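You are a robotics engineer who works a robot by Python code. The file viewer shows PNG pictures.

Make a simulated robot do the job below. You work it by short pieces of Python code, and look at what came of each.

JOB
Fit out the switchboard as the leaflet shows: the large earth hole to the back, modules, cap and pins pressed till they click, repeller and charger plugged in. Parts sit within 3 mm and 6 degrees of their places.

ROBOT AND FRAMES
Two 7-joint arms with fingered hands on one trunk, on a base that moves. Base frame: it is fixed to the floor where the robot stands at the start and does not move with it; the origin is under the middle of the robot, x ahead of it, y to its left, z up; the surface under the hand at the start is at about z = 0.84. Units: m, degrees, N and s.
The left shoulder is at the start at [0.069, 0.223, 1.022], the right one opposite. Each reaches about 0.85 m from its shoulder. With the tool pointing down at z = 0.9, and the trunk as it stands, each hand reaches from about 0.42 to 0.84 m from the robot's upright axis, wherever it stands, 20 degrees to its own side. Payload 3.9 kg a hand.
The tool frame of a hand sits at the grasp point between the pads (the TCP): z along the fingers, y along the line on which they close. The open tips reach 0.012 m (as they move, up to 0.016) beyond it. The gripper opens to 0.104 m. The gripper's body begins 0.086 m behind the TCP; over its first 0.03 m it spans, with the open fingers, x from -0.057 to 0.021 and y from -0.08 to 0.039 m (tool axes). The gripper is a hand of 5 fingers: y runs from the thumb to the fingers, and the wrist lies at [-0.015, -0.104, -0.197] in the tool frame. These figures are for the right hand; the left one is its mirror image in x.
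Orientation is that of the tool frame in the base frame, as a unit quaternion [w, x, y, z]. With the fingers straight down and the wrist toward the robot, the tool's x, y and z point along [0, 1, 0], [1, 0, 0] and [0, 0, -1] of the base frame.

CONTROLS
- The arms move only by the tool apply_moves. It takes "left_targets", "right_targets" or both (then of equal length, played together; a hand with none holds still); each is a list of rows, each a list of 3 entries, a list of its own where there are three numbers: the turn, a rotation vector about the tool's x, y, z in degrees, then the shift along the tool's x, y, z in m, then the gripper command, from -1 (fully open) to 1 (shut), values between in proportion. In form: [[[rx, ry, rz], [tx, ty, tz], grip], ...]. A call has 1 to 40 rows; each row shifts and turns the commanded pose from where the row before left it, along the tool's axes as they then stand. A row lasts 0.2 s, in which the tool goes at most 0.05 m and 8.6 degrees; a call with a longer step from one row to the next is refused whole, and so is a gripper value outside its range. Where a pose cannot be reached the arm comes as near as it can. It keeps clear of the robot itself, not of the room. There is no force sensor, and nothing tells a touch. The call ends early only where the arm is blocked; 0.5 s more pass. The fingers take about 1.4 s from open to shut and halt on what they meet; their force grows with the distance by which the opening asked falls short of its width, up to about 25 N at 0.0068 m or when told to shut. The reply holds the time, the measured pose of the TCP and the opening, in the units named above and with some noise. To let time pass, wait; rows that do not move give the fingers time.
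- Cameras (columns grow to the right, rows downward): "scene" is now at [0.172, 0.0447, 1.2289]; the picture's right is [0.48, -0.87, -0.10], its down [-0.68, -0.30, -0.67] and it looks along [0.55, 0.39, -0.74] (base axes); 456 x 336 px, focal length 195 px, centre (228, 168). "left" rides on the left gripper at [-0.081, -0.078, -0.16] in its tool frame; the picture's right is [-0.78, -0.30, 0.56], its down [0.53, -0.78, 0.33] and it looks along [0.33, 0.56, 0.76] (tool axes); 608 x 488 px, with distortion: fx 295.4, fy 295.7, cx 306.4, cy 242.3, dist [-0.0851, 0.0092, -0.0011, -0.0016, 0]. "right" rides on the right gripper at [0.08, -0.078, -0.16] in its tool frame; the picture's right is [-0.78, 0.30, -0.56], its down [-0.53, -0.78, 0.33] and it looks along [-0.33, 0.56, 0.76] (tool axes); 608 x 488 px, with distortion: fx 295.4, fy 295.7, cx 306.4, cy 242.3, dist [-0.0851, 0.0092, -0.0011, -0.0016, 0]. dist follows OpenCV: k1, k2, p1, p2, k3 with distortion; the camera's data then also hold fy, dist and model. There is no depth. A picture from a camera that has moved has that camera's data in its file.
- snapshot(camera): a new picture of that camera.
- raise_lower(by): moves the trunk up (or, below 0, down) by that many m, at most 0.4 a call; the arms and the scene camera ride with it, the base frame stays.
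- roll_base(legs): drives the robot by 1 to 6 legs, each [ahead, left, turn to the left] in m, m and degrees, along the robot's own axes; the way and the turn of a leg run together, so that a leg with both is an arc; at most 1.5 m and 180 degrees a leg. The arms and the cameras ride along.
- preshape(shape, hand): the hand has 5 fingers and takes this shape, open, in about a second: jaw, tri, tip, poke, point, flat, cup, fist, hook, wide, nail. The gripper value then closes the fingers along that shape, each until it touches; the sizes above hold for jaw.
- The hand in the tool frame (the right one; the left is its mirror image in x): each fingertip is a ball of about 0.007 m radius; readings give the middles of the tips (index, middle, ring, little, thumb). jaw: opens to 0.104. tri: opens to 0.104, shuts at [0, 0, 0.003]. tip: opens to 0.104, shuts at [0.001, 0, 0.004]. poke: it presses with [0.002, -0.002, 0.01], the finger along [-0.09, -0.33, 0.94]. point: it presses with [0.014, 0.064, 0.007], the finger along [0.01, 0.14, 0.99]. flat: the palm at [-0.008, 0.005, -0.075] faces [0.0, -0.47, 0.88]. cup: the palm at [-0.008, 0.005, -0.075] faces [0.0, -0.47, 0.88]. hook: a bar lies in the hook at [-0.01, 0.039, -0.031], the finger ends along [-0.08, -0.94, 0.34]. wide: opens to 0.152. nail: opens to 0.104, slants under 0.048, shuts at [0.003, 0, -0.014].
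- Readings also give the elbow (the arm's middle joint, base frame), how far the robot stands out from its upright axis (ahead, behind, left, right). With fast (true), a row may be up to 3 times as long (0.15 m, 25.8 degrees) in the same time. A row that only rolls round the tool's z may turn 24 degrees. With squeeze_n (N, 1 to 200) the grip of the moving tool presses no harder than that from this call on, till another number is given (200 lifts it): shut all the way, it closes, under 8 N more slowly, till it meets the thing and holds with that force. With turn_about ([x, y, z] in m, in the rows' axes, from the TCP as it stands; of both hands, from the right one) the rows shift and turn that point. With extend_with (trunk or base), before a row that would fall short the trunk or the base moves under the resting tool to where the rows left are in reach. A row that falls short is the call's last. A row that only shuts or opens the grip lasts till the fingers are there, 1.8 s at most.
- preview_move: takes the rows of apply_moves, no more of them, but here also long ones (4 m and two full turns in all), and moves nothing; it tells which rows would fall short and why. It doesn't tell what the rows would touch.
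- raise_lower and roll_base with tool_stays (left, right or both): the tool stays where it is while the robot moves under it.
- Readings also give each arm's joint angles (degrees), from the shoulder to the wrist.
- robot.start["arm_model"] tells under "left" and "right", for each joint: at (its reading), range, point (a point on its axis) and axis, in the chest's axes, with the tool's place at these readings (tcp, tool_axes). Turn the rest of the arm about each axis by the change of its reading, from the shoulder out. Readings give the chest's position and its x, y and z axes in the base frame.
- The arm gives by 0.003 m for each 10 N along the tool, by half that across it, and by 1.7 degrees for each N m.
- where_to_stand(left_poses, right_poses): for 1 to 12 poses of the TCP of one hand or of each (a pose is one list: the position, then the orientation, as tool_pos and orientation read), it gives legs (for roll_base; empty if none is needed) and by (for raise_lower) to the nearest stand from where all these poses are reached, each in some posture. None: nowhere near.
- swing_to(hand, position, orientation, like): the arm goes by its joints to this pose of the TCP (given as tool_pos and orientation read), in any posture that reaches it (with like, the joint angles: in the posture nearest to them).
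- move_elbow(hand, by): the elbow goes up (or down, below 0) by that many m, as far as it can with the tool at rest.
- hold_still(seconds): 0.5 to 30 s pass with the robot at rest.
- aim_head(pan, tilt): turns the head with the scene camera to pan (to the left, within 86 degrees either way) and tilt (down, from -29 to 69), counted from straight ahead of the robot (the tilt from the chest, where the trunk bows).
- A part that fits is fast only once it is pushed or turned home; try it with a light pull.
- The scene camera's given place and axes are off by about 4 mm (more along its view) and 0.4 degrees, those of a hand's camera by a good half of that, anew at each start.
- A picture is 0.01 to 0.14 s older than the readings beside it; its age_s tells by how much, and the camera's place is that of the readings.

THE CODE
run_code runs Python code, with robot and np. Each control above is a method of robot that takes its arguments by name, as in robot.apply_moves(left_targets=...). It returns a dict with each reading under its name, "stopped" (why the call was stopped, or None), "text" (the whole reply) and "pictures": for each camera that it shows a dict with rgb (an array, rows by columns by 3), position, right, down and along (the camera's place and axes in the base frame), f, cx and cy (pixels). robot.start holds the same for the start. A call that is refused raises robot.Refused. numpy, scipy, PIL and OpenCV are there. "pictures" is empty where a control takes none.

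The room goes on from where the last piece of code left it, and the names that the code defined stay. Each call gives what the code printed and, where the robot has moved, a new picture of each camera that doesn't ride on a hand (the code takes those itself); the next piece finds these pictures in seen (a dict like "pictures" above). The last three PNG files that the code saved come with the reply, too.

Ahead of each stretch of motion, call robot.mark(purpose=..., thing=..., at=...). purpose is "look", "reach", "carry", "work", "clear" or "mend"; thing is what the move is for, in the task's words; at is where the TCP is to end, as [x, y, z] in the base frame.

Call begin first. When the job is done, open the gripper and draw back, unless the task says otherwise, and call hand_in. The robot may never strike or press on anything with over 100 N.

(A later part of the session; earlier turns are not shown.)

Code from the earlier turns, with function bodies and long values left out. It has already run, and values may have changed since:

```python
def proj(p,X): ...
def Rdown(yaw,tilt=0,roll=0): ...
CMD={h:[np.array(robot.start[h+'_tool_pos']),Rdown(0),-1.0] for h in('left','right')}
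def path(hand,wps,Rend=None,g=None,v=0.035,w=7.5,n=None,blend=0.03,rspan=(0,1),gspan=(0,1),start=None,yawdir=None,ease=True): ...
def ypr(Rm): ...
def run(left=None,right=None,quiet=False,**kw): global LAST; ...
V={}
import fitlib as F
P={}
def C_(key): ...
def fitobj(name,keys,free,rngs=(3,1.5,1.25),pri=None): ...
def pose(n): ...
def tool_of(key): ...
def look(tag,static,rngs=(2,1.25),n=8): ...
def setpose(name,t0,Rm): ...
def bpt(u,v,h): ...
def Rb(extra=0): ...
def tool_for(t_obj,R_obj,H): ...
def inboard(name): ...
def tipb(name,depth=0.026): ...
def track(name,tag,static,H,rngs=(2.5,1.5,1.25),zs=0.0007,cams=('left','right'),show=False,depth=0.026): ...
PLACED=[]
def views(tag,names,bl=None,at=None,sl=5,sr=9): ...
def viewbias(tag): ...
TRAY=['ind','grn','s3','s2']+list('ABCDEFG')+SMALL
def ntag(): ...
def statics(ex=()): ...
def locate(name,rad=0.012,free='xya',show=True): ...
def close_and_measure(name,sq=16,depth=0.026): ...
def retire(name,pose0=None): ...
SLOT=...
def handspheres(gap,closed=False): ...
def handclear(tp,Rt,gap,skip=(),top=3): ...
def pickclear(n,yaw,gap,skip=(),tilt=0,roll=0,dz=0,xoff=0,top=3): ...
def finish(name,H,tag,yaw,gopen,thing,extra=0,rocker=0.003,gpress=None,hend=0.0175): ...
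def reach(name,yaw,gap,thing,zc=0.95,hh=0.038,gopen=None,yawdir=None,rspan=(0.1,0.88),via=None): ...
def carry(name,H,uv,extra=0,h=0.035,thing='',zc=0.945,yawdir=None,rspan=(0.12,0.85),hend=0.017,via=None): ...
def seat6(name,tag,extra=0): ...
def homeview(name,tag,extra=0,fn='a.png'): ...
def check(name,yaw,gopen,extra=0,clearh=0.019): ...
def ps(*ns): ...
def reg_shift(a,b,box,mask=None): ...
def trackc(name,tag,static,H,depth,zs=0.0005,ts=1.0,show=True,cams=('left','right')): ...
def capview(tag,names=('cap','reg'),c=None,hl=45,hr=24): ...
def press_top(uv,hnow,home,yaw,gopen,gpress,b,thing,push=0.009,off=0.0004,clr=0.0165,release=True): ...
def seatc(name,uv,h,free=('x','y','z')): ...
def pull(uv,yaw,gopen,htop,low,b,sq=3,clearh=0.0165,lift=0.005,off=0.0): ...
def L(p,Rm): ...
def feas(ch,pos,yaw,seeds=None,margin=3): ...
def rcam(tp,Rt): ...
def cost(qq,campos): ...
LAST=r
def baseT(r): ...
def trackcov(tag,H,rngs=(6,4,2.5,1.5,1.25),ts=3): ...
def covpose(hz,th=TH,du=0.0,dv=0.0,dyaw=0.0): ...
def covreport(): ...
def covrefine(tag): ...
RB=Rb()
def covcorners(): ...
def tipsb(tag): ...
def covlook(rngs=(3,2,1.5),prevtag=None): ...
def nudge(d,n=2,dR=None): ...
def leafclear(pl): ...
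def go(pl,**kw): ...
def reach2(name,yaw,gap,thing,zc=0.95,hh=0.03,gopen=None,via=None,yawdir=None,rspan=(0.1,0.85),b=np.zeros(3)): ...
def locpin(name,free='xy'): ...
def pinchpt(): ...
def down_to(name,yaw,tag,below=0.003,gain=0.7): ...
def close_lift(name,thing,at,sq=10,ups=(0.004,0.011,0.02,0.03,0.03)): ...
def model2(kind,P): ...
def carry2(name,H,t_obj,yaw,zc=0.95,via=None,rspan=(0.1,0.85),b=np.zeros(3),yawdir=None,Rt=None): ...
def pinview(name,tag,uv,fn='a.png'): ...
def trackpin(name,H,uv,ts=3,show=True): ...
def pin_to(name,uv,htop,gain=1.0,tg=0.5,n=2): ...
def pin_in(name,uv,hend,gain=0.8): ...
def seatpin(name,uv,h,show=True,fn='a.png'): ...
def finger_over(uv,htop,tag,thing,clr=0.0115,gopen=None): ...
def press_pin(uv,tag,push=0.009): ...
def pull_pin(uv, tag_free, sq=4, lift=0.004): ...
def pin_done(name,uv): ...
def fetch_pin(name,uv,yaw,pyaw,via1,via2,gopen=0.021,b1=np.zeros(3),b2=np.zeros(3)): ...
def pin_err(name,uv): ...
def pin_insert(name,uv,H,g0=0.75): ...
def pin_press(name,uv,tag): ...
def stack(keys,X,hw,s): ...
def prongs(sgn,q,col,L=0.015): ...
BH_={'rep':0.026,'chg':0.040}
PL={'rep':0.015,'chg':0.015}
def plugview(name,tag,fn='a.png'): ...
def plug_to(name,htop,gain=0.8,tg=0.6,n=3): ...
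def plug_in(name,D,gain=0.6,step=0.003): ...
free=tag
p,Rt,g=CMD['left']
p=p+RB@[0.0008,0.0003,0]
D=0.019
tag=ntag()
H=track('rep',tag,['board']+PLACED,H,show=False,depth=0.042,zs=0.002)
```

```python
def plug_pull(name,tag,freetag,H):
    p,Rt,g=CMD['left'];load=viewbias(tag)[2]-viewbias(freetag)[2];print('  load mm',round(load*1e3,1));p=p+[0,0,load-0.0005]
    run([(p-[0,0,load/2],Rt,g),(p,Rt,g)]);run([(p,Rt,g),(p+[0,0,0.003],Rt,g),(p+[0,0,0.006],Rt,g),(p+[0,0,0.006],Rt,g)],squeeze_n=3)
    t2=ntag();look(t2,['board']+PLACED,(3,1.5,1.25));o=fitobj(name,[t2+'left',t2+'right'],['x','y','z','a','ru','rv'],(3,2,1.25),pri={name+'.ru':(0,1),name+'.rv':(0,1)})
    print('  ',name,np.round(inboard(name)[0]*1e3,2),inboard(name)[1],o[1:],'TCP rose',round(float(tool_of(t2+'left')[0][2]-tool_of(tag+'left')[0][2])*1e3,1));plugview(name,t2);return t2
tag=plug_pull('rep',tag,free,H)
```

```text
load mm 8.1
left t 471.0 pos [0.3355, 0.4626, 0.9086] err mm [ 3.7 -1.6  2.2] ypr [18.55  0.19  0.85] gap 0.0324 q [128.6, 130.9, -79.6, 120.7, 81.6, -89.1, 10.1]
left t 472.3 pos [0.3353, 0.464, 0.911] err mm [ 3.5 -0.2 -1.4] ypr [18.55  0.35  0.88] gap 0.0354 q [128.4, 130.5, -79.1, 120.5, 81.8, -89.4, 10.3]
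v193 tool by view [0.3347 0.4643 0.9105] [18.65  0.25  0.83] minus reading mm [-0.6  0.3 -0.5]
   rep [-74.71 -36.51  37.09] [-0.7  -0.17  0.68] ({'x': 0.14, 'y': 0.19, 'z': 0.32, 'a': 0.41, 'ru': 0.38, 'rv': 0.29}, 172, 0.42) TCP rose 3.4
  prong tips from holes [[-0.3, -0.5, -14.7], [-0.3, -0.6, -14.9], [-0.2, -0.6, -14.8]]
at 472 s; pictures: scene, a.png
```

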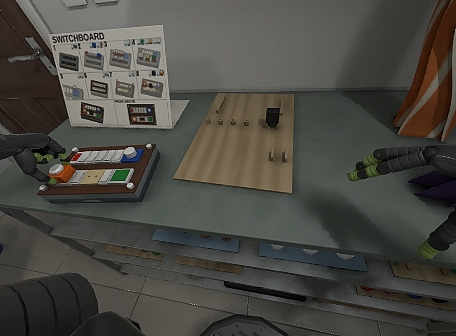

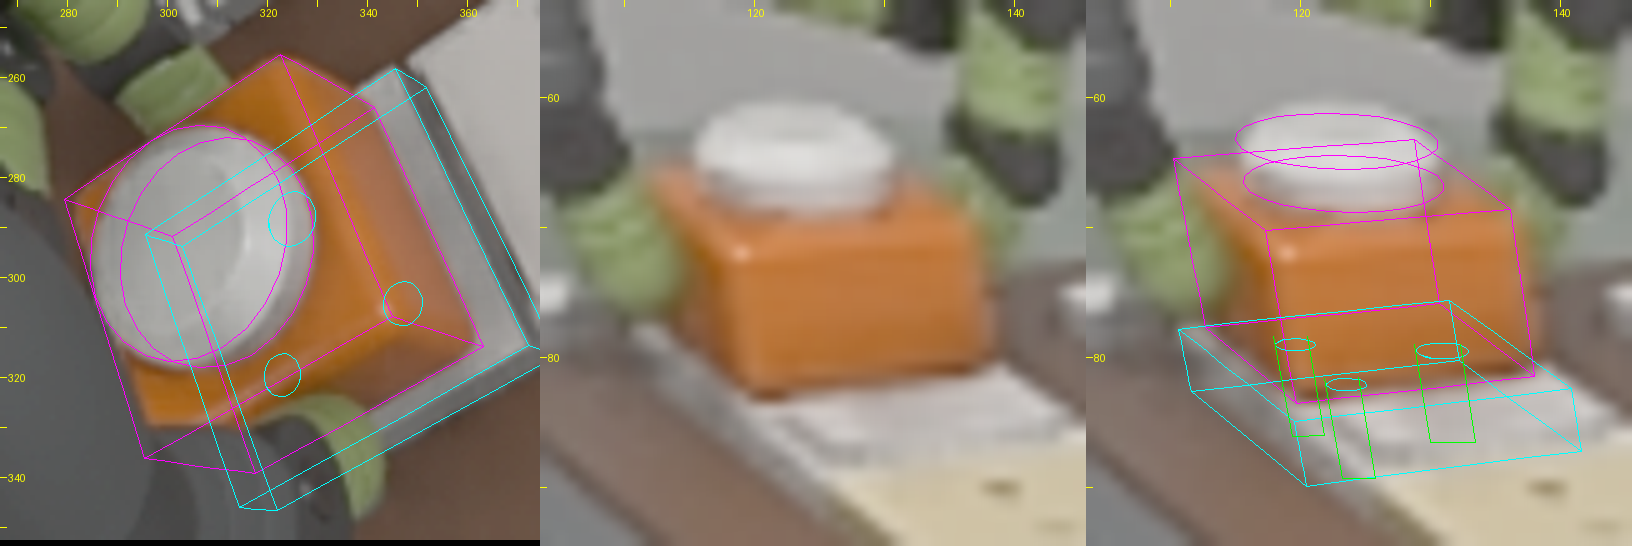

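```python
tagp=tag;p,Rt,g=CMD['left'];p=p+RB@[0.0,-0.0008,0]
run([(p,Rt,g)]+[(p-[0,0,dz],Rt,g) for dz in(0.004,0.008,0.012,0.0155,0.0175,0.018,0.018)],squeeze_n=25)
tag=ntag();look(tag,['board']+PLACED,(3,1.5,1.25));o=fitobj('rep',[tag+'left',tag+'right'],['x','y','z','a','ru','rv'],(3,2,1.25),pri={'rep.ru':(0,1),'rep.rv':(0,1)})
print(np.round(inboard('rep')[0]*1e3,2),inboard('rep')[1],o[1:],'load',viewbias(tag)[2]-viewbias(free)[2],LAST['left_fingertips'][0],LAST['left_fingertips'][4])
def relshift(t1,t2,Xobj,Xrefs,hw=5):
    from scipy.ndimage import map_coordinates as mc
    A=V[t1]['right']['rgb'].astype(float);B_=V[t2]['right']['rgb'].astype(float)
    def sh(X,hw):
        uv=np.round(proj(C_(t1+'right'),X)).astype(int);yy,xx=np.mgrid[uv[1]-hw:uv[1]+hw+1,uv[0]-hw:uv[0]+hw+1];best=(1e9,)
        for dy in np.arange(-1.5,1.51,0.05):
            for dx in np.arange(-1.2,1.21,0.1):
                d=np.stack([mc(B_[...,k],[yy+dy,xx+dx],order=1) for k in range(3)],-1)-A[yy,xx];e=np.abs(d-np.median(d,(0,1))).mean()
                if e<best[0]:best=(e,dx,dy)
        return np.round(best,2).tolist()
    print('  obj',[sh(X,hw) for X in Xobj],'refs',[sh(X,6) for X in Xrefs],'px/mm up',np.round(proj(C_(t1+'right'),Xobj[0]+[0,0,0.001])-proj(C_(t1+'right'),Xobj[0]),2))
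for t1 in('v192','v193'):relshift(t1,tag,[bpt(-0.056,-0.036,0.037),bpt(-0.075,-0.036,0.04)],[bpt(-0.113,-0.068,0.008),bpt(0.113,-0.068,0.008),bpt(0.075,0.036,0.02)])
plugview('rep',tag)
```

```text
left t 474.1 pos [0.3339, 0.4643, 0.9072] err mm [ 2.8  0.4 12.8] ypr [19.05 -0.83  1.01] gap 0.0314 q [129.8, 131.7, -80.8, 121.3, 80.4, -88.3, 9.9]
v194 tool by view [0.333  0.4638 0.9081] [18.92 -0.88  1.  ] minus reading mm [-0.9 -0.5  0.9]
[-74.6  -36.54  37.11] [-0.68 -0.01  0.86] ({'x': 0.16, 'y': 0.2, 'z': 0.33, 'a': 0.42, 'ru': 0.41, 'rv': 0.29}, 163, 0.42) load 0.013419821502358986 [-0.0007, 0.0224, 0.0039] [-0.0004, -0.022, 0.0021]
  obj [[5.9, -0.1, -0.1], [5.56, -0.2, -0.1]] refs [[3.98, 0.2, -0.05], [3.23, 0.3, 0.0], [3.37, 0.1, 0.0]] px/mm up [-0.08 -0.51]
  obj [[5.37, 0.6, 0.35], [7.47, 0.4, 0.35]] refs [[6.26, 0.8, 0.05], [6.39, 0.8, -0.05], [6.11, 0.4, 0.05]] px/mm up [-0.09 -0.51]
  prong tips from holes [[-0.3, -0.4, -14.6], [-0.3, -0.6, -14.9], [-0.2, -0.5, -14.8]]
at 474 s; pictures: scene, a.png
```

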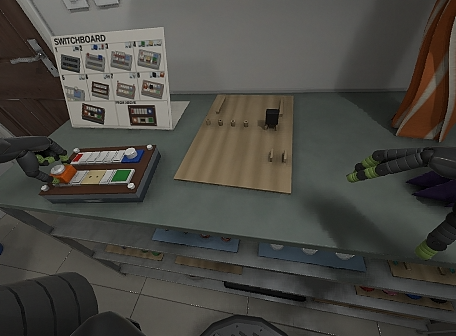

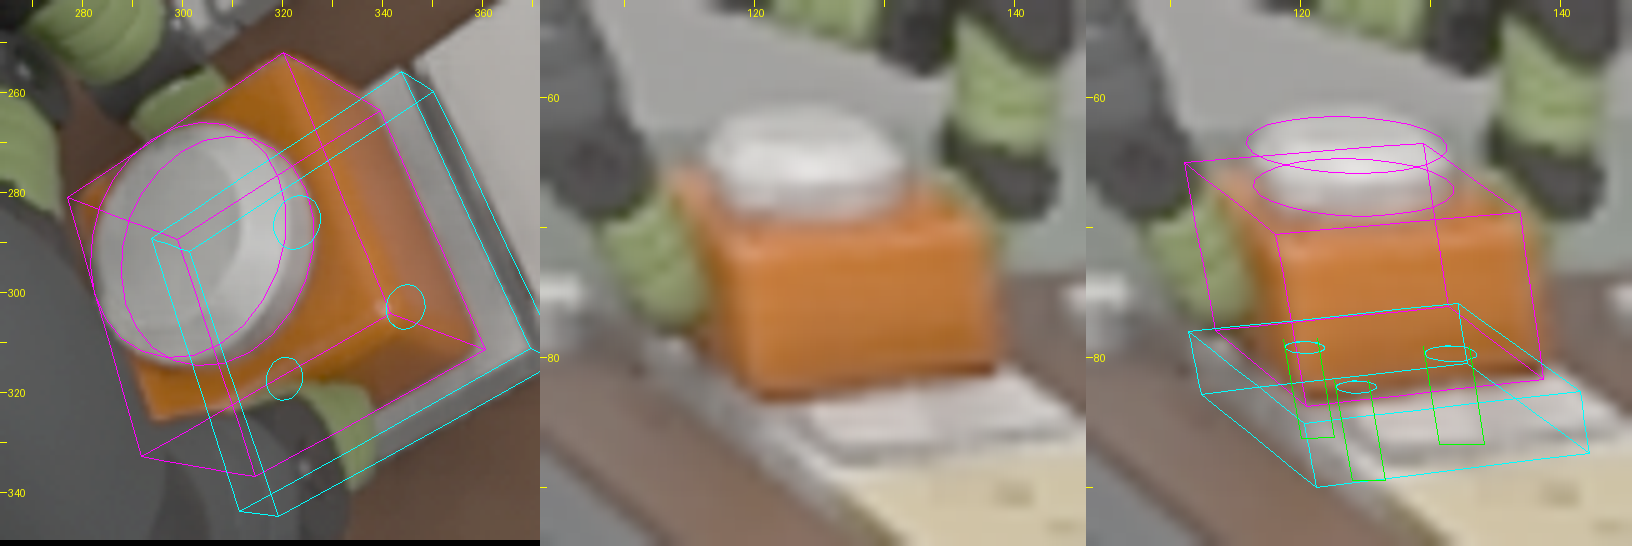

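```python
setpose('rep',bpt(-0.0748,-0.0363,0.0366),Rb(-0.5));PLACED.append('rep')
robot.mark(purpose='clear',thing='repeller',at=bpt(-0.075,-0.036,0.09).tolist())
p,Rt,g=CMD['left'];run([(p+[0,0,0.006],Rt,g),(p+[0,0,0.0115],Rt,g)],quiet=True)
yaw=P['chg.a'];c=F.frame(P,'chg','chg')[0];print(pickclear('chg',yaw,0.034,dz=-0.008,top=2),handclear(c-[0,0,0.008],Rdown(yaw),0.034,top=2))
reach2('chg',yaw,0.034,'charger',gopen=0.048,hh=0.028,zc=0.965,via=[[0.52,0.29,0.965]],b=np.array([0,0,0.0]));tag=locate('chg',show=False)
views(tag,['chg'],None,'chg')
```

```text
[(315.0, 'cover', 'lit'), (315.7, 'board', 'lit')] [(5.4, 'chg', 'th'), (315.0, 'cover', 'lit')]
left t 480.7 pos [0.7305, 0.0322, 0.932] err mm [ 3.3 -0.7 -1. ] ypr [9.98 0.07 0.09] gap 0.0329 q [112.1, 34.3, -86.7, 81.1, 64.1, -83.2, 62.7]
v195 tool by view [0.73   0.0327 0.9323] [10.    0.19  0.08] minus reading mm [-0.5  0.5  0.3]
  search (np.float64(0.8037667415135761), array([0., 0., 0.]), np.float64(0.0))
  chg [0.7272 0.0342 0.905  9.2901 0.     0.    ] moved [ 0.6  1.4 -0.8] ({'x': 0.09, 'y': 0.11, 'a': 0.49}, 148, 0.38) tips in part [[1.4, 27.0, 22.7], [2.6, -22.5, 24.2]]
at 481 s; pictures: scene, v_v195.png
```

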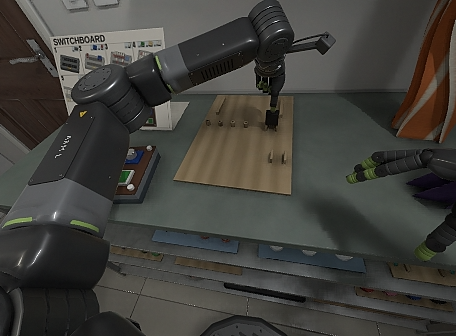

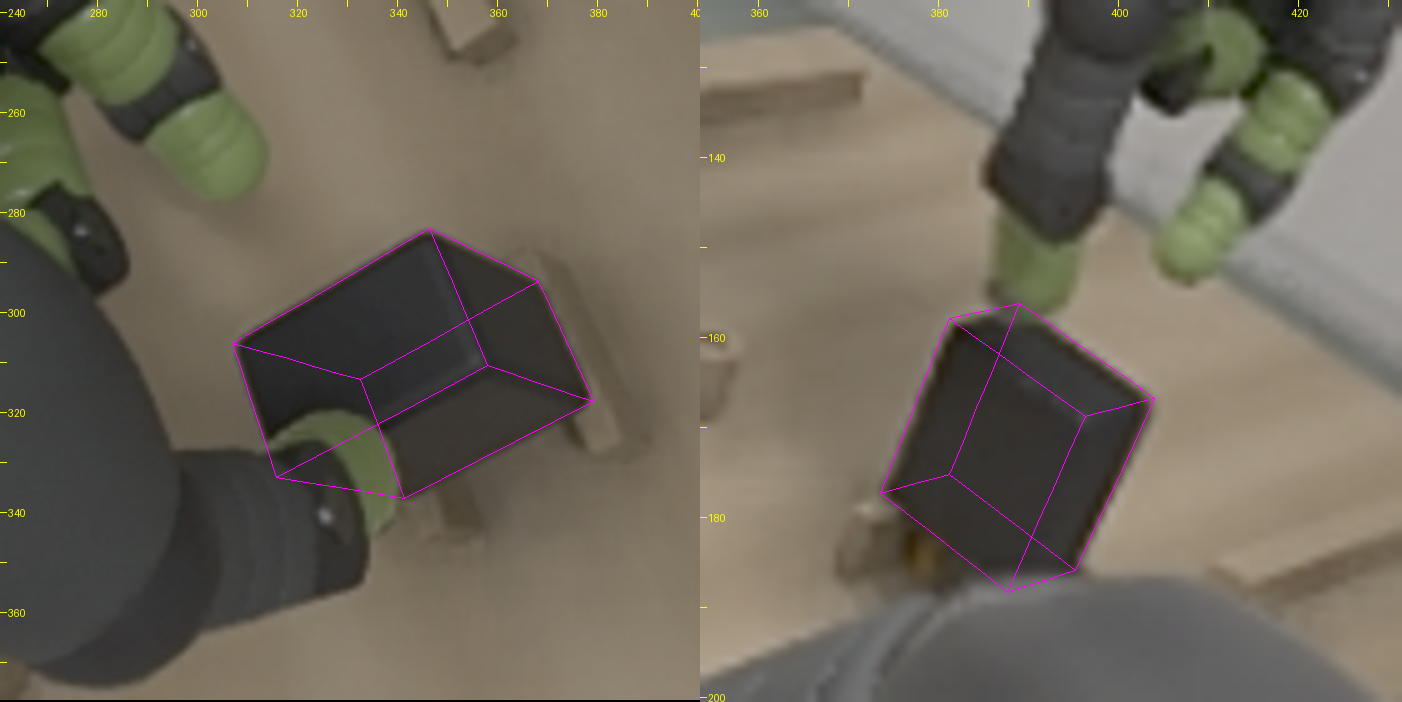

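```python
P['chg.a']=9.8;down_to('chg',9.8,tag,below=0.0105,gain=0.6)
tag=ntag();look(tag,statics(['chg']),(3,1.5,1.25));o=fitobj('chg',[tag+'left'],['x','y','a'],(3,2,1.25));print(pose('chg'),o[1:])
tp,Rt=tool_of(tag+'left');e=Rt.T@(F.frame(P,'chg','chg')[0]-tp)-pinchpt()+[0,0,0.0105];print('  part from pinch',np.round(e*1e3,1));views(tag,['chg'],None,'chg')
```

```text
left t 482.0 pos [0.7289, 0.0334, 0.8986] err mm [ 3.3 -0.9  0.2] ypr [9.98 0.15 0.18] gap 0.0329 q [108.7, 35.6, -87.3, 83.4, 61.5, -81.1, 64.8]
v196 tool by view [0.7273 0.034  0.8979] [9.97 0.12 0.17] minus reading mm [-1.6  0.6 -0.7]
[0.7258 0.0323 0.905  9.5389 0.     0.    ] ({'x': 0.08, 'y': 0.09, 'a': 0.49}, 104, 0.18)
  part from pinch [-1.4 -1.9 -0.4]
at 482 s; pictures: scene, v_v196.png
```

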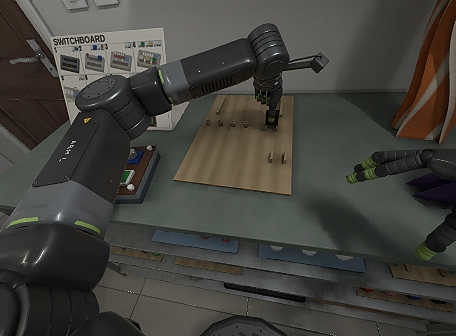

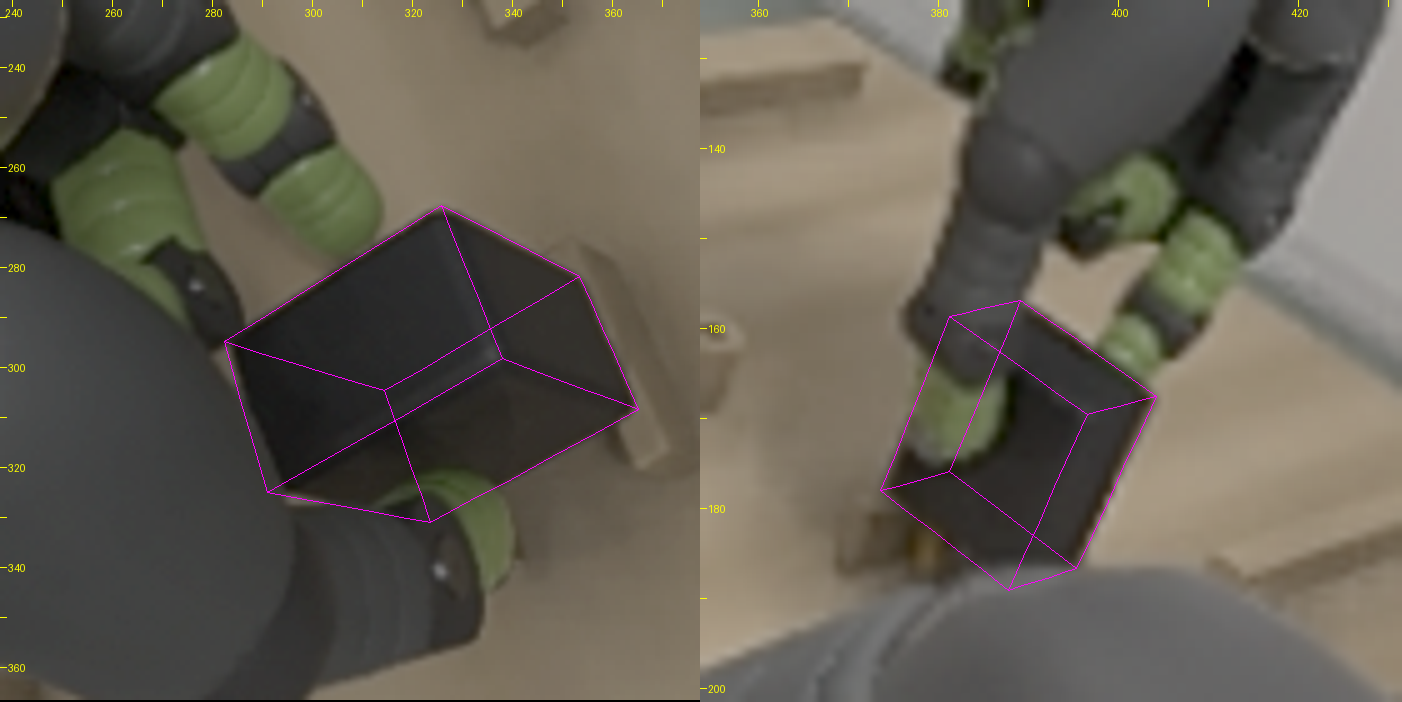

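```python
p,Rt,g=CMD['left'];run([(p+Rt@np.array([e[0],e[1],0])*0.7,Rt,g)],quiet=True)
retire('chg');H,tag,bl=close_and_measure('chg',20);T=LAST['left_fingertips']
if not 0.028<T[0][1]-T[4][1]<0.039:views(tag,['chg'],bl,'chg');raise RuntimeError('gap')
TRAY.remove('chg');SLOT['chg']=SLOT['s2'];uv=SLOT['chg'];PL['chg']=0.016;robot.mark(purpose='carry',thing='charger',at=bpt(*uv,0.043).tolist())
tp,Rt=tool_for(bpt(*uv,0.077),Rb(),H);y=ypr(Rt)[0];Rt=Rdown(20+0.5*(y-20));tp=bpt(*uv,0.077)-Rt@H[0]-[0.002,0.0,-0.001];print(y,tp)
p0,R0_,g=CMD['left'];s=[p0+[0,0,0.005],R0_,g]
pl=[tuple(s)]+path('left',[[p0[0],p0[1],0.978],[0.47,0.32,0.978],[tp[0],tp[1],0.978],tp],Rt,start=s,rspan=(0.3,0.9),blend=0.035,v=0.038);go(pl)
tag=ntag();H=track('chg',tag,['board']+PLACED,H,show=False,depth=0.056);plugview('chg',tag)
```

```text
left t 484.3 pos [0.7258, 0.033, 0.8982] err mm [ 1.4 -0.2 -0.2] ypr [9.98 0.15 0.18] gap 0.0164 q [108.7, 35.7, -87.3, 84.0, 61.4, -81.3, 65.3]
  tips [-0.0024, 0.0151, 0.0039] [0.0002, -0.0171, 0.0026]
v197 tool by view [0.7244 0.0321 0.8981] [9.95 0.13 0.11] minus reading mm [-1.4 -0.9 -0.1]
  inhand [ 0.  -0.  -6.9] rel yaw -2.64 ({'x': 0.1, 'y': 0.11, 'a': 0.57}, 90, 0.37)
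22.56 [0.3586 0.3922 0.9505]
left t 489.4 pos [0.3588, 0.3933, 0.9497] err mm [ 0.2  1.1 -0.8] ypr [21.19  0.16  0.03] gap 0.0165 q [126.6, 122.1, -73.3, 130.0, 83.5, -96.1, 29.9]
v198 tool by view [0.3579 0.3932 0.9498] [21.2  -0.02 -0.03] minus reading mm [-0.9 -0.1  0.1]
  chg top [ -1.2  -37.48  78.05] ang [ 0.   -1.95 -1.54] tip [  0.3  -39.39  22.11] inhand [-0.7  0.7 -7.6] fit ({'x': 0.23, 'y': 0.37, 'z': 0.42, 'a': 0.53, 'ru': 0.43, 'rv': 0.5}, 109, 0.29)
  prong tips from holes [[0.3, -3.4, 12.0], [0.3, -3.4, 12.5]]
at 489 s; pictures: scene, a.png
```

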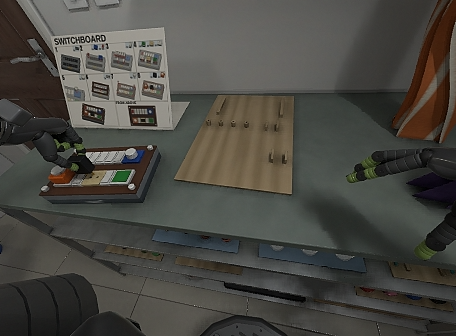

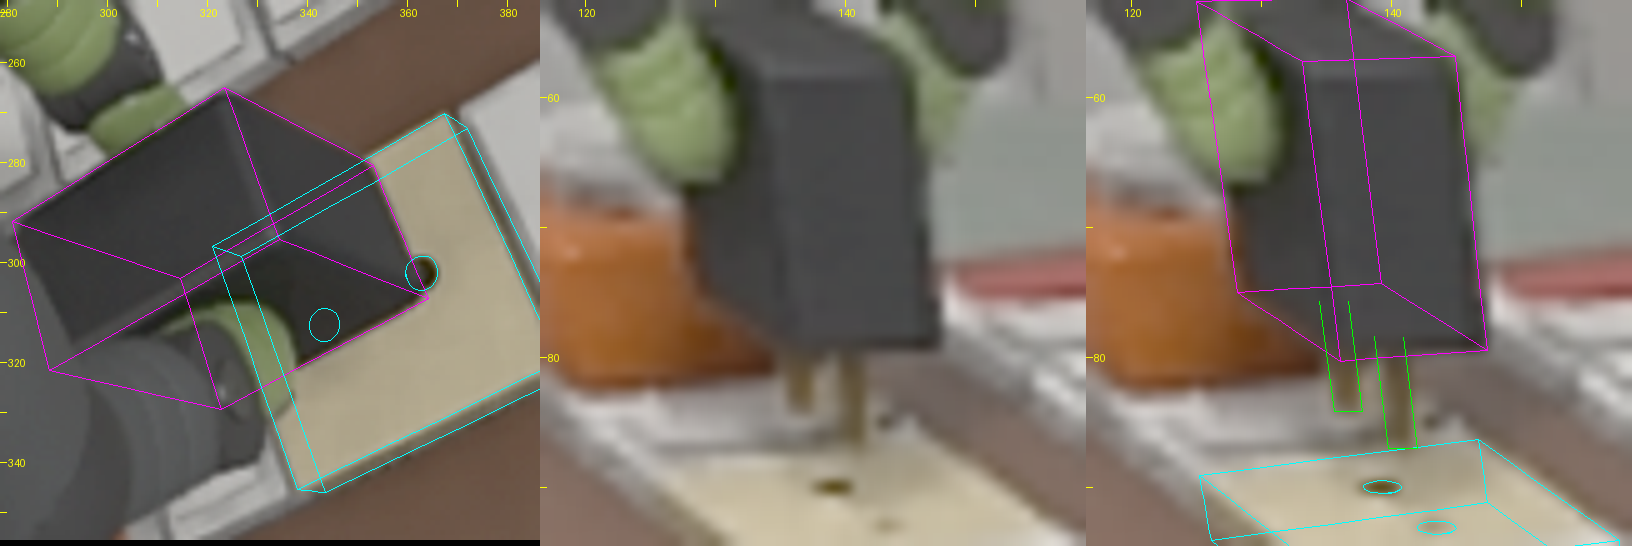

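```python
plug_to('chg',0.0688,gain=0.8,tg=0.8,n=4);tag=ntag();H=track('chg',tag,['board']+PLACED,H,show=False,depth=0.056);plugview('chg',tag);print(LAST['left_fingertips'][0],LAST['left_fingertips'][4])
```

```text
left t 490.8 pos [0.3618, 0.394, 0.9415] err mm [1.6 2.1 0.3] ypr [21.27 -1.54  1.19] gap 0.0165 q [126.3, 123.6, -75.2, 131.9, 81.0, -93.4, 29.9]
v199 tool by view [0.3615 0.3938 0.9414] [21.15 -1.62  1.16] minus reading mm [-0.3 -0.2 -0.1]
  chg top [ -0.34 -34.15  69.69] ang [ 0.35 -0.59 -0.45] tip [  0.1  -34.73  13.7 ] inhand [-0.7  0.6 -7.7] fit ({'x': 0.25, 'y': 0.39, 'z': 0.44, 'a': 0.56, 'ru': 0.44, 'rv': 0.47}, 104, 0.19)
  prong tips from holes [[0.1, 1.2, 3.7], [0.1, 1.3, 3.9]]
[-0.0024, 0.0151, 0.0039] [-0.0022, -0.0177, 0.0022]
at 491 s; pictures: scene, a.png
```

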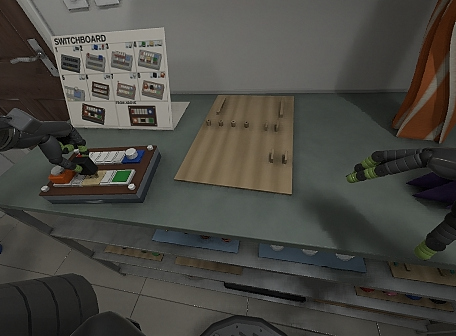

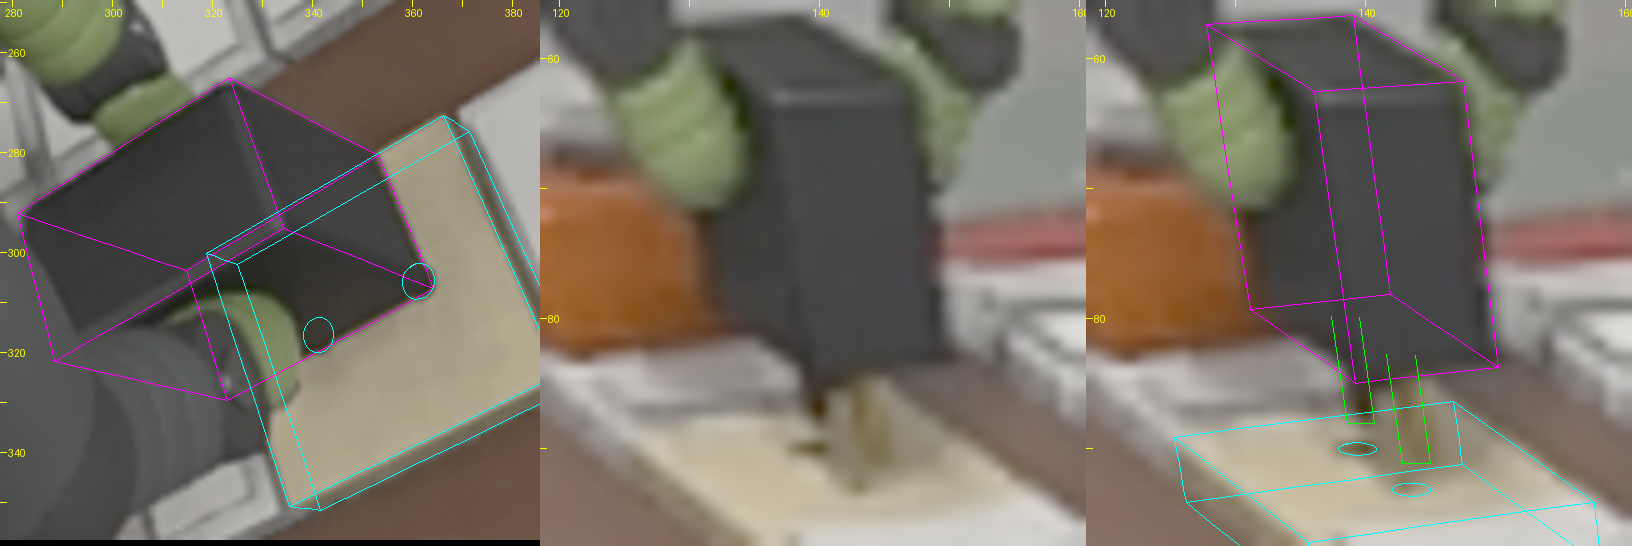

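```python
plug_to('chg',0.0675,gain=0.85,tg=0.5,n=2);tag=ntag();H=track('chg',tag,['board']+PLACED,H,show=False,depth=0.056);plugview('chg',tag);free=tag
if np.linalg.norm(tipb('chg',0.056)[:2]-np.array(uv)*1e3)<1.0:
    plug_in('chg',0.008);tag=ntag();H=track('chg',tag,['board']+PLACED,H,show=False,depth=0.056,zs=0.001);plugview('chg',tag,'b.png');print(LAST['left_fingertips'][0],LAST['left_fingertips'][4])
```

```text
left t 491.6 pos [0.3596, 0.3914, 0.9385] err mm [ 0.6  0.1 -0.5] ypr [21.27 -1.54  1.19] gap 0.0158 q [126.2, 124.1, -75.4, 132.5, 80.9, -93.1, 30.0]
v200 tool by view [0.3599 0.3921 0.9395] [21.19 -1.64  1.27] minus reading mm [0.3 0.7 1. ]
  chg top [  1.35 -36.81  67.6 ] ang [10.81  0.6  -1.56] tip [  2.87 -36.23  11.62] inhand [-1.3  0.1 -7.6] fit ({'x': 0.29, 'y': 0.43, 'z': 0.43, 'a': 0.82, 'ru': 0.53, 'rv': 0.45}, 93, 0.22)
  prong tips from holes [[3.0, -2.0, 1.5], [2.7, 1.5, 2.0]]
at 492 s; pictures: scene, a.png
```

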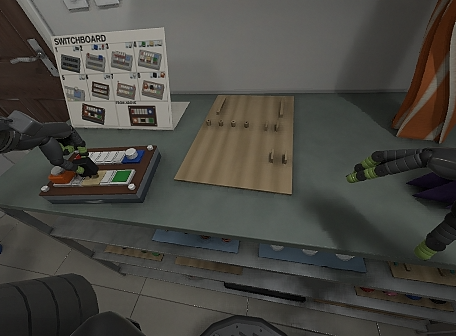

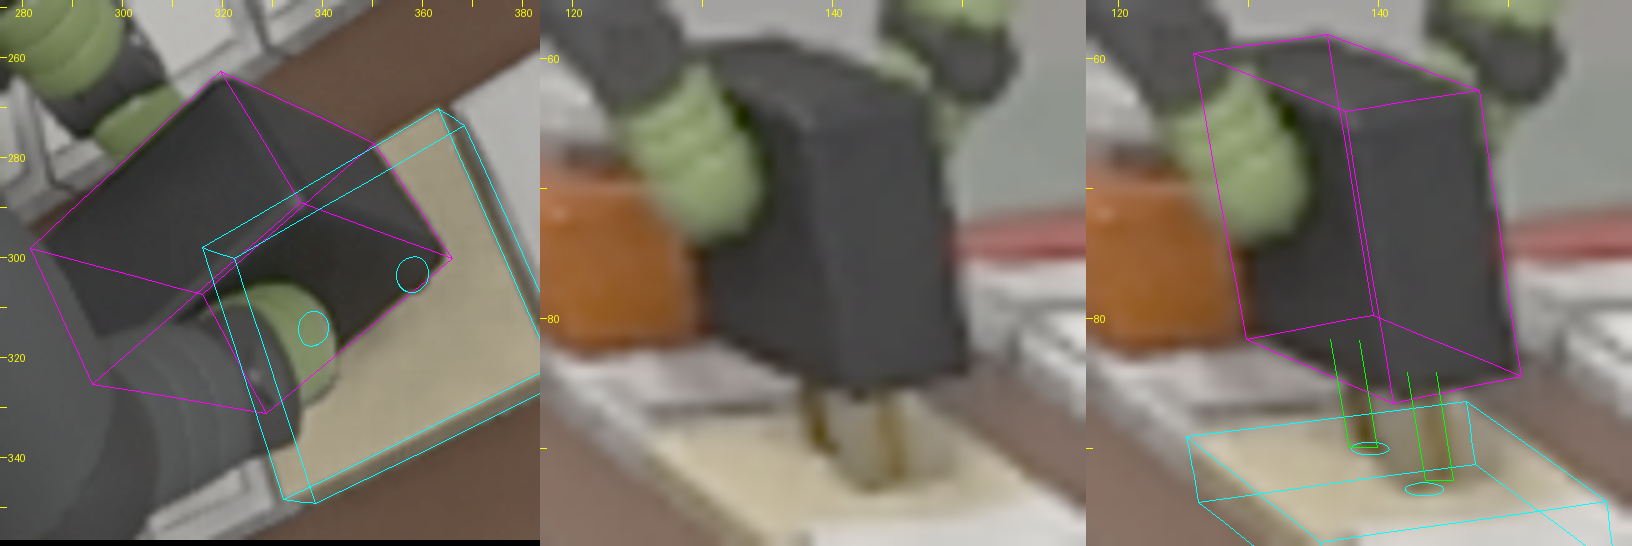

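```python
print(LAST['left_fingertips'][0],LAST['left_fingertips'][4])
p,Rt,g=CMD['left'];run([(p+[0,0,0.0015],Rt,g)]*2,squeeze_n=10);tag=ntag();H=track('chg',tag,['board']+PLACED,H,rngs=(5,3.5,2.5,1.5,1.25),show=False,depth=0.056);plugview('chg',tag);print(LAST['left_fingertips'][0],LAST['left_fingertips'][4])
```

```text
[-0.0004, 0.0151, 0.004] [-0.0036, -0.0167, 0.0029]
left t 492.5 pos [0.3587, 0.3922, 0.941] err mm [-0.3  0.9  0.5] ypr [21.27 -1.54  1.19] gap 0.0177 q [126.2, 124.0, -75.0, 132.3, 81.2, -93.4, 29.9]
v201 tool by view [0.3591 0.3925 0.9409] [21.18 -1.54  1.23] minus reading mm [ 0.4  0.3 -0.1]
  chg top [ -0.91 -37.62  69.01] ang [ 3.89  0.4  -0.4 ] tip [ -0.52 -37.24  13.01] inhand [ 0.3 -0.2 -7.5] fit ({'x': 0.31, 'y': 0.44, 'z': 0.45, 'a': 0.82, 'ru': 0.49, 'rv': 0.5}, 94, 0.17)
  prong tips from holes [[-0.5, -1.9, 3.0], [-0.5, -0.6, 3.2]]
[0.0004, 0.0155, 0.0045] [-0.0021, -0.0181, 0.0034]
at 493 s; pictures: scene, a.png
```

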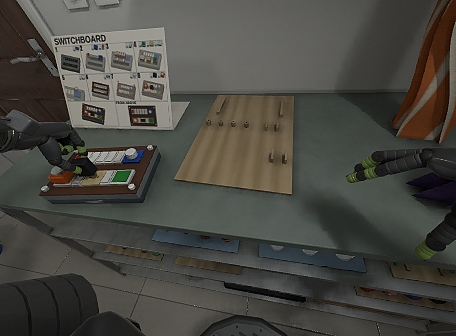

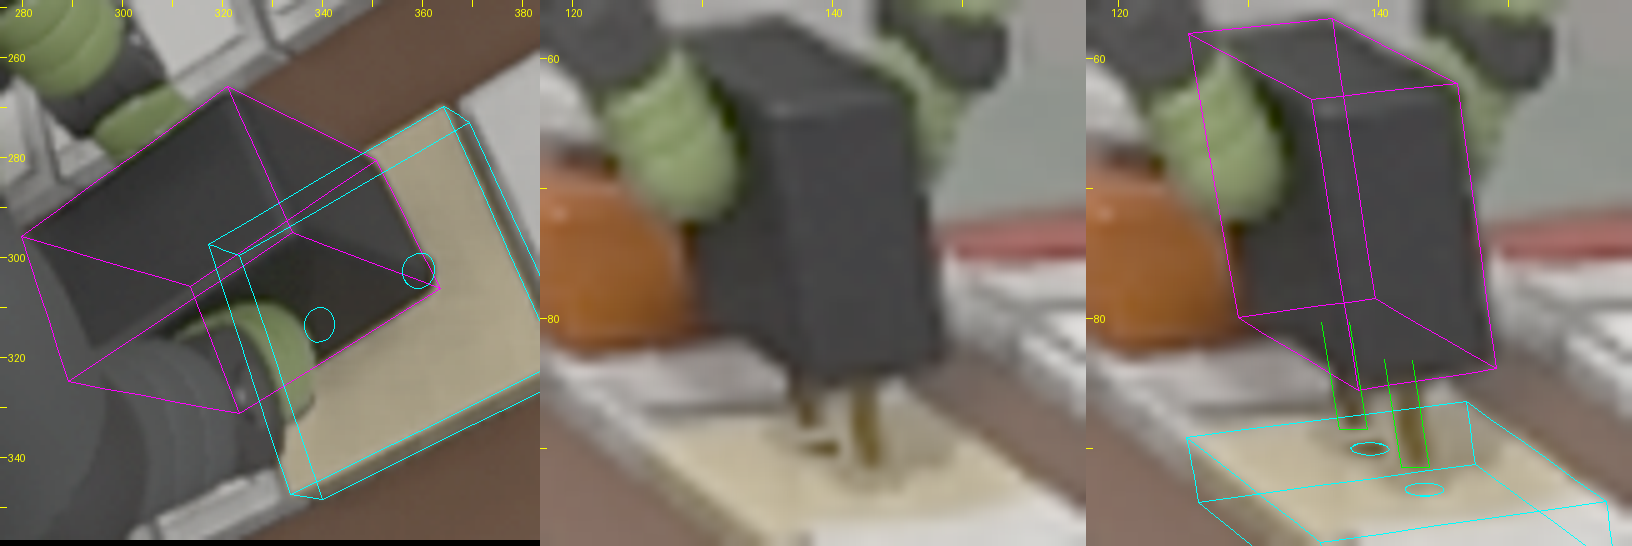

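```python
plug_to('chg',0.068,gain=0.65,tg=0.3,n=4);tag=ntag();H=track('chg',tag,['board']+PLACED,H,rngs=(4,2.5,1.5,1.25),show=False,depth=0.056);plugview('chg',tag);free=tag
if np.linalg.norm(tipb('chg',0.056)[:2]-np.array(uv)*1e3)<1.1 and abs(inboard('chg')[1][0])<3:
    plug_in('chg',0.008);tag=ntag();H=track('chg',tag,['board']+PLACED,H,show=False,depth=0.056,zs=0.001);plugview('chg',tag,'b.png');print(LAST['left_fingertips'][0],LAST['left_fingertips'][4])
```

```text
left t 493.8 pos [0.3614, 0.3917, 0.9404] err mm [1.4 0.5 0.9] ypr [17.64 -1.28  1.36] gap 0.0173 q [126.3, 124.2, -75.4, 131.4, 82.8, -92.2, 26.0]
v202 tool by view [0.3608 0.3919 0.9399] [17.74 -1.48  1.46] minus reading mm [-0.6  0.2 -0.5]
  chg top [ -0.19 -36.57  68.13] ang [-1.83  0.33  0.15] tip [ -0.34 -36.25  12.13] inhand [ 0.7 -0.5 -7.7] fit ({'x': 0.26, 'y': 0.39, 'z': 0.44, 'a': 0.55, 'ru': 0.42, 'rv': 0.52}, 106, 0.23)
  prong tips from holes [[-0.3, 0.1, 2.3], [-0.3, -0.6, 2.2]]
left t 494.9 pos [0.3628, 0.392, 0.9321] err mm [2.8 0.8 0.6] ypr [17.64 -1.44  1.33] gap 0.0173 q [126.0, 124.9, -76.7, 131.9, 82.0, -90.7, 25.9]
v203 tool by view [0.3613 0.3914 0.9332] [17.56 -1.48  1.33] minus reading mm [-1.5 -0.6  1.1]
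  chg top [  0.74 -36.28  61.51] ang [-0.67  0.03  1.21] tip [ -0.44 -36.25   5.52] inhand [ 0.4 -0.5 -7.7] fit ({'x': 0.44, 'y': 0.56, 'z': 0.47, 'a': 0.75, 'ru': 0.84, 'rv': 0.67}, 100, 0.19)
  prong tips from holes [[-0.4, -0.1, -4.2], [-0.4, -0.4, -4.6]]
[0.0004, 0.0155, 0.0045] [-0.0003, -0.0187, 0.0029]
at 495 s; pictures: scene, a.png, b.png
```

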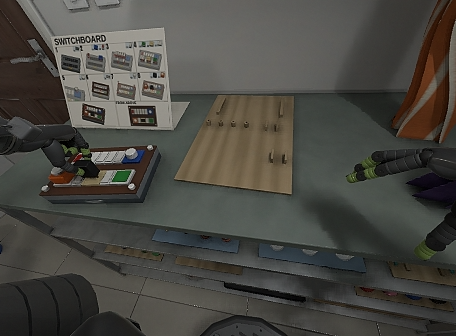

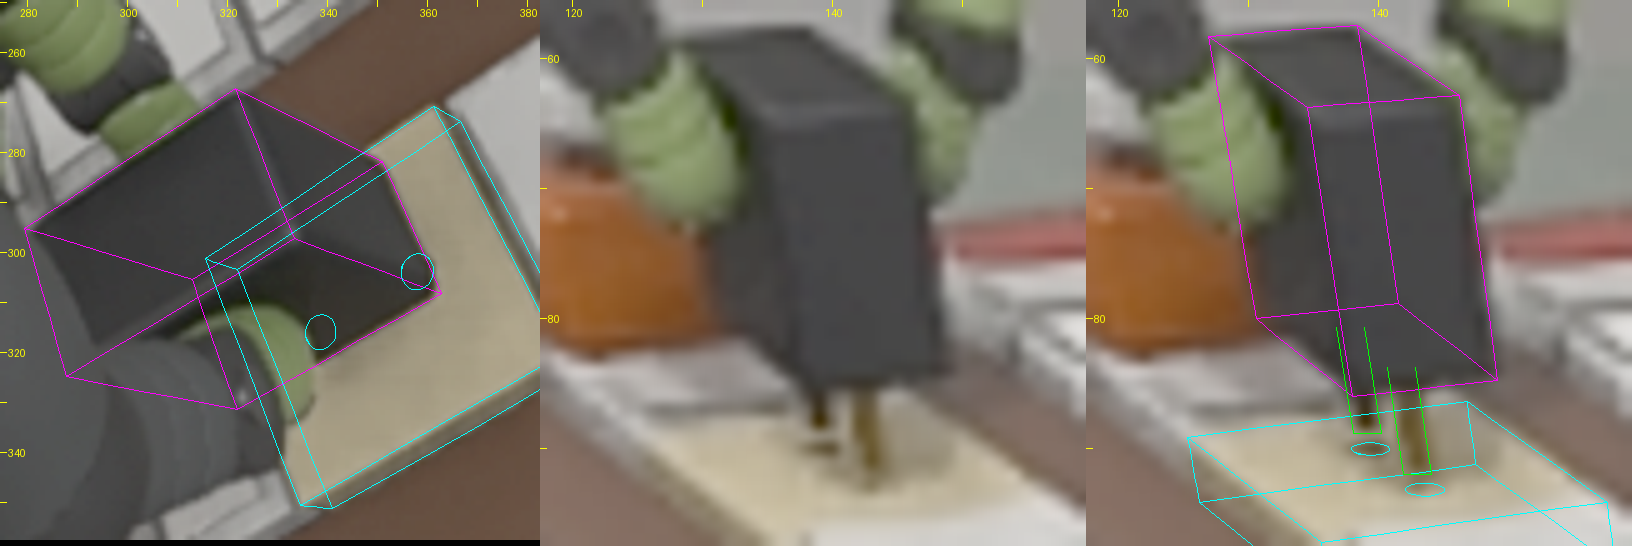

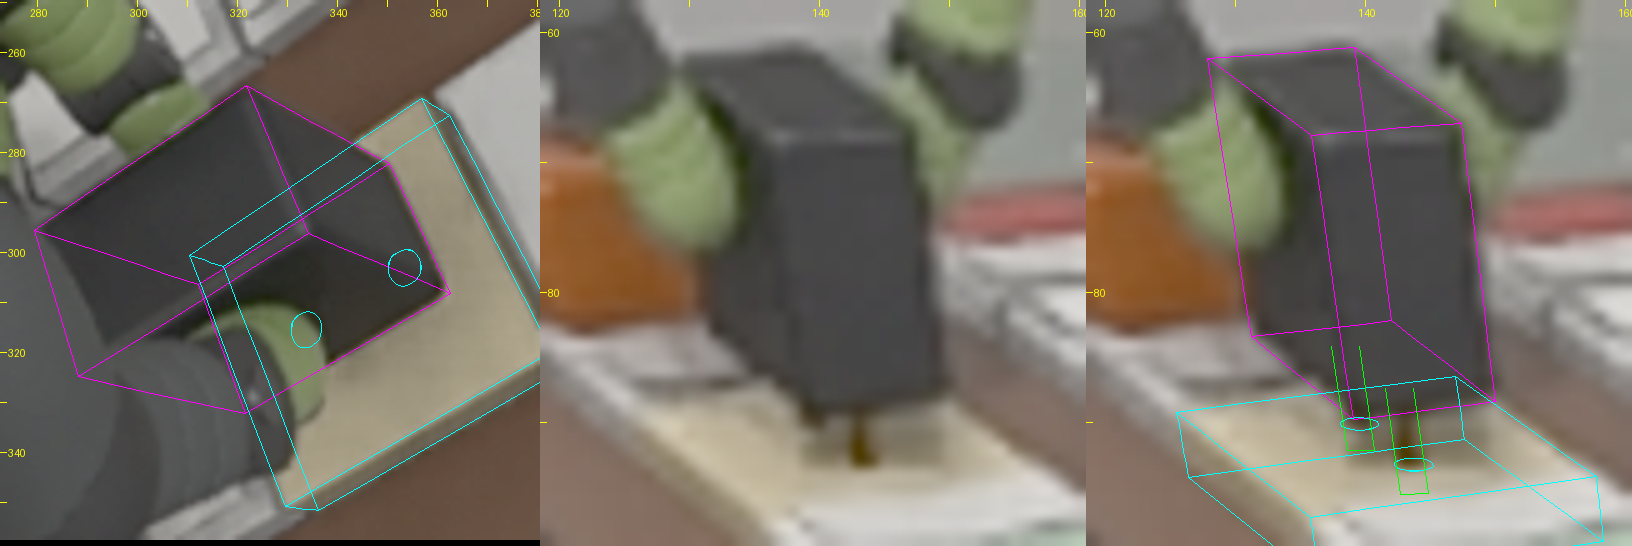

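```python
robot.mark(purpose='work',thing='charger',at=bpt(*SLOT['chg'],0.043).tolist())
p,Rt,g=CMD['left'];p=p+RB@[-0.0005,0,0]
run([(p-[0,0,dz],Rt,g) for dz in(0.003,0.006,0.009)],squeeze_n=13)
tag=ntag();H=track('chg',tag,['board']+PLACED,H,show=False,depth=0.056,zs=0.002);h=inboard('chg')[0][2];load=viewbias(tag)[2]-viewbias(free)[2];print('load',load)
if h<0.0565 and np.abs(inboard('chg')[1]).max()<4:
    p,Rt,g=CMD['left'];D=h-0.0505+0.011-load
    run([(p-[0,0,dz],Rt,g) for dz in list(np.linspace(0.001,D-0.001,5))+[D,D]],squeeze_n=22)
    tag=ntag();H=track('chg',tag,['board']+PLACED,H,show=False,depth=0.056,zs=0.002);print('load',viewbias(tag)[2]-viewbias(free)[2])
plugview('chg',tag);print(LAST['left_fingertips'][0],LAST['left_fingertips'][4])
```

```text
left t 495.8 pos [0.3613, 0.392, 0.9271] err mm [1.5 0.4 4.6] ypr [17.8  -1.56  1.56] gap 0.0174 q [125.7, 125.8, -78.0, 132.3, 81.1, -89.2, 25.8]
v204 tool by view [0.3618 0.3916 0.9271] [17.67 -1.62  1.49] minus reading mm [ 0.5 -0.4 -0. ]
  chg top [  0.9  -35.47  56.12] ang [-0.15 -0.65  1.49] tip [ -0.55 -36.1    0.14] inhand [ 0.3 -0.2 -8.5] fit ({'x': 0.34, 'y': 0.45, 'z': 0.46, 'a': 0.7, 'ru': 0.56, 'rv': 0.53}, 108, 0.17)
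load 0.004186371556453072
left t 497.5 pos [0.3605, 0.3913, 0.9205] err mm [ 0.7 -0.3 10.4] ypr [17.79 -2.06  1.64] gap 0.0171 q [126.7, 126.9, -79.9, 132.7, 79.9, -88.2, 25.2]
v205 tool by view [0.3607 0.3922 0.9205] [17.64 -2.11  1.5 ] minus reading mm [ 0.2  0.9 -0. ]
  chg top [ -0.47 -35.95  50.96] ang [-0.39 -0.17 -0.11] tip [ -0.36 -36.11  -5.04] inhand [ 0.7  0.3 -9.9] fit ({'x': 0.38, 'y': 0.49, 'z': 0.62, 'a': 0.7, 'ru': 0.56, 'rv': 0.57}, 105, 0.18)
load 0.010038308364624049
  prong tips from holes [[-0.4, -0.0, -15.0], [-0.4, -0.2, -14.9]]
[0.0004, 0.0155, 0.0045] [-0.0008, -0.0173, 0.0018]
at 497 s; pictures: scene, a.png
```

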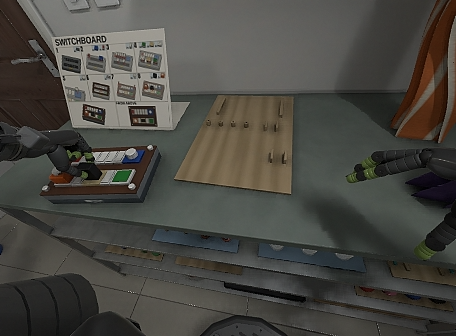

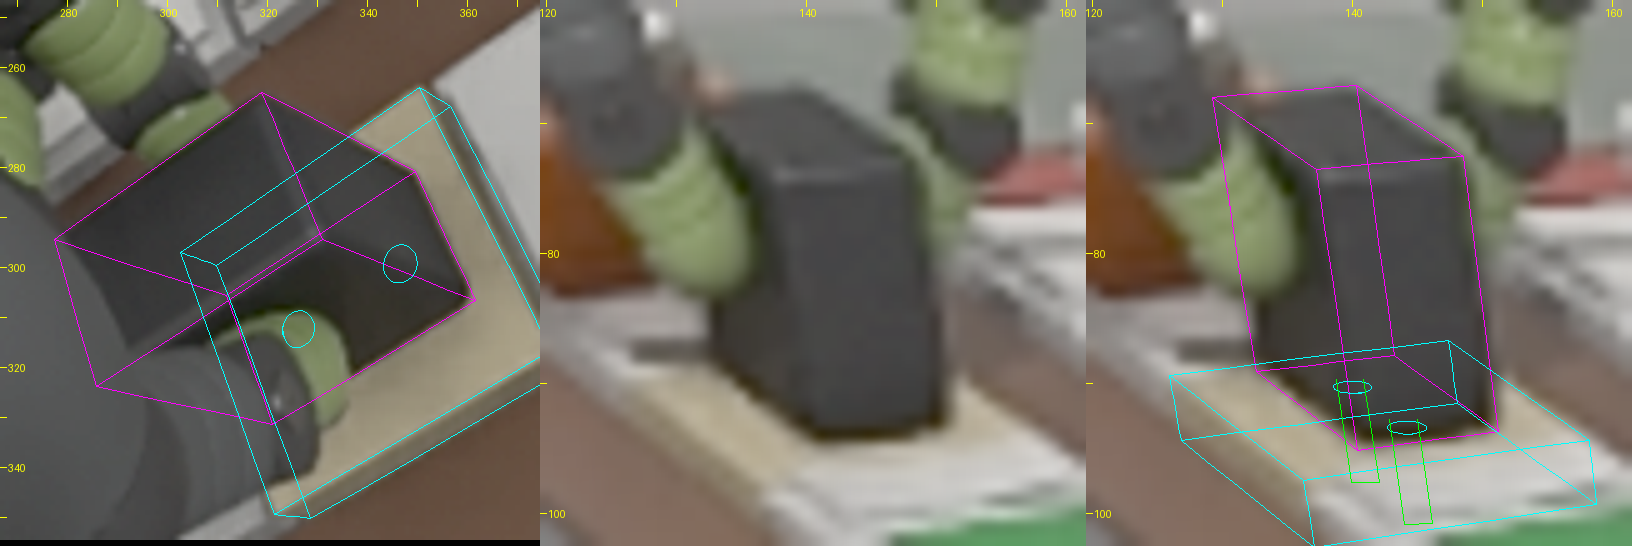

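```python
tagp=tag;p,Rt,g=CMD['left'];p=p+[0,0,0.008]
run([(p-[0,0,0.004],Rt,g),(p,Rt,g)],quiet=True);run([(p,Rt,g),(p+[0,0,0.0035],Rt,g),(p+[0,0,0.0065],Rt,g),(p+[0,0,0.0065],Rt,g)],squeeze_n=3)
tag=ntag();look(tag,['board']+PLACED,(3,1.5,1.25));o=fitobj('chg',[tag+'left',tag+'right'],['x','y','z','a','ru','rv'],(3,2,1.25),pri={'chg.ru':(0,1),'chg.rv':(0,1)})
print(np.round(inboard('chg')[0]*1e3,2),inboard('chg')[1],o[1:],'TCP rose',round(float(tool_of(tag+'left')[0][2]-tool_of(tagp+'left')[0][2])*1e3,1),'load',viewbias(tag)[2]-viewbias(free)[2])
relshift(tagp,tag,[bpt(0.018,-0.036,0.011),bpt(0.018,-0.036,0.05)],[bpt(0.113,-0.068,0.008),bpt(0.075,-0.036,0.01),bpt(0.075,0.036,0.02)],hw=4);plugview('chg',tag)
```

```text
left t 499.4 pos [0.3609, 0.3921, 0.923] err mm [ 1.1  0.5 -1.6] ypr [17.64 -1.37  1.43] gap 0.0161 q [126.2, 126.1, -78.6, 132.4, 81.0, -89.3, 25.5]
v206 tool by view [0.3615 0.3928 0.9234] [17.57 -1.29  1.36] minus reading mm [0.6 0.7 0.4]
[ -0.6  -36.08  51.44] [-0.4  -0.2  -0.44] ({'x': 0.37, 'y': 0.47, 'z': 0.64, 'a': 0.68, 'ru': 0.54, 'rv': 0.51}, 106, 0.19) TCP rose 2.9 load -0.0015577360417231567
  obj [[2.82, -1.2, -0.05], [2.1, -1.0, -0.3]] refs [[4.9, -0.7, 0.05], [3.67, -0.7, 0.0], [5.34, -0.6, -0.1]] px/mm up [-0.07 -0.51]
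  prong tips from holes [[-0.2, -0.2, -14.5], [-0.2, -0.3, -14.4]]
at 499 s; pictures: scene, a.png
```

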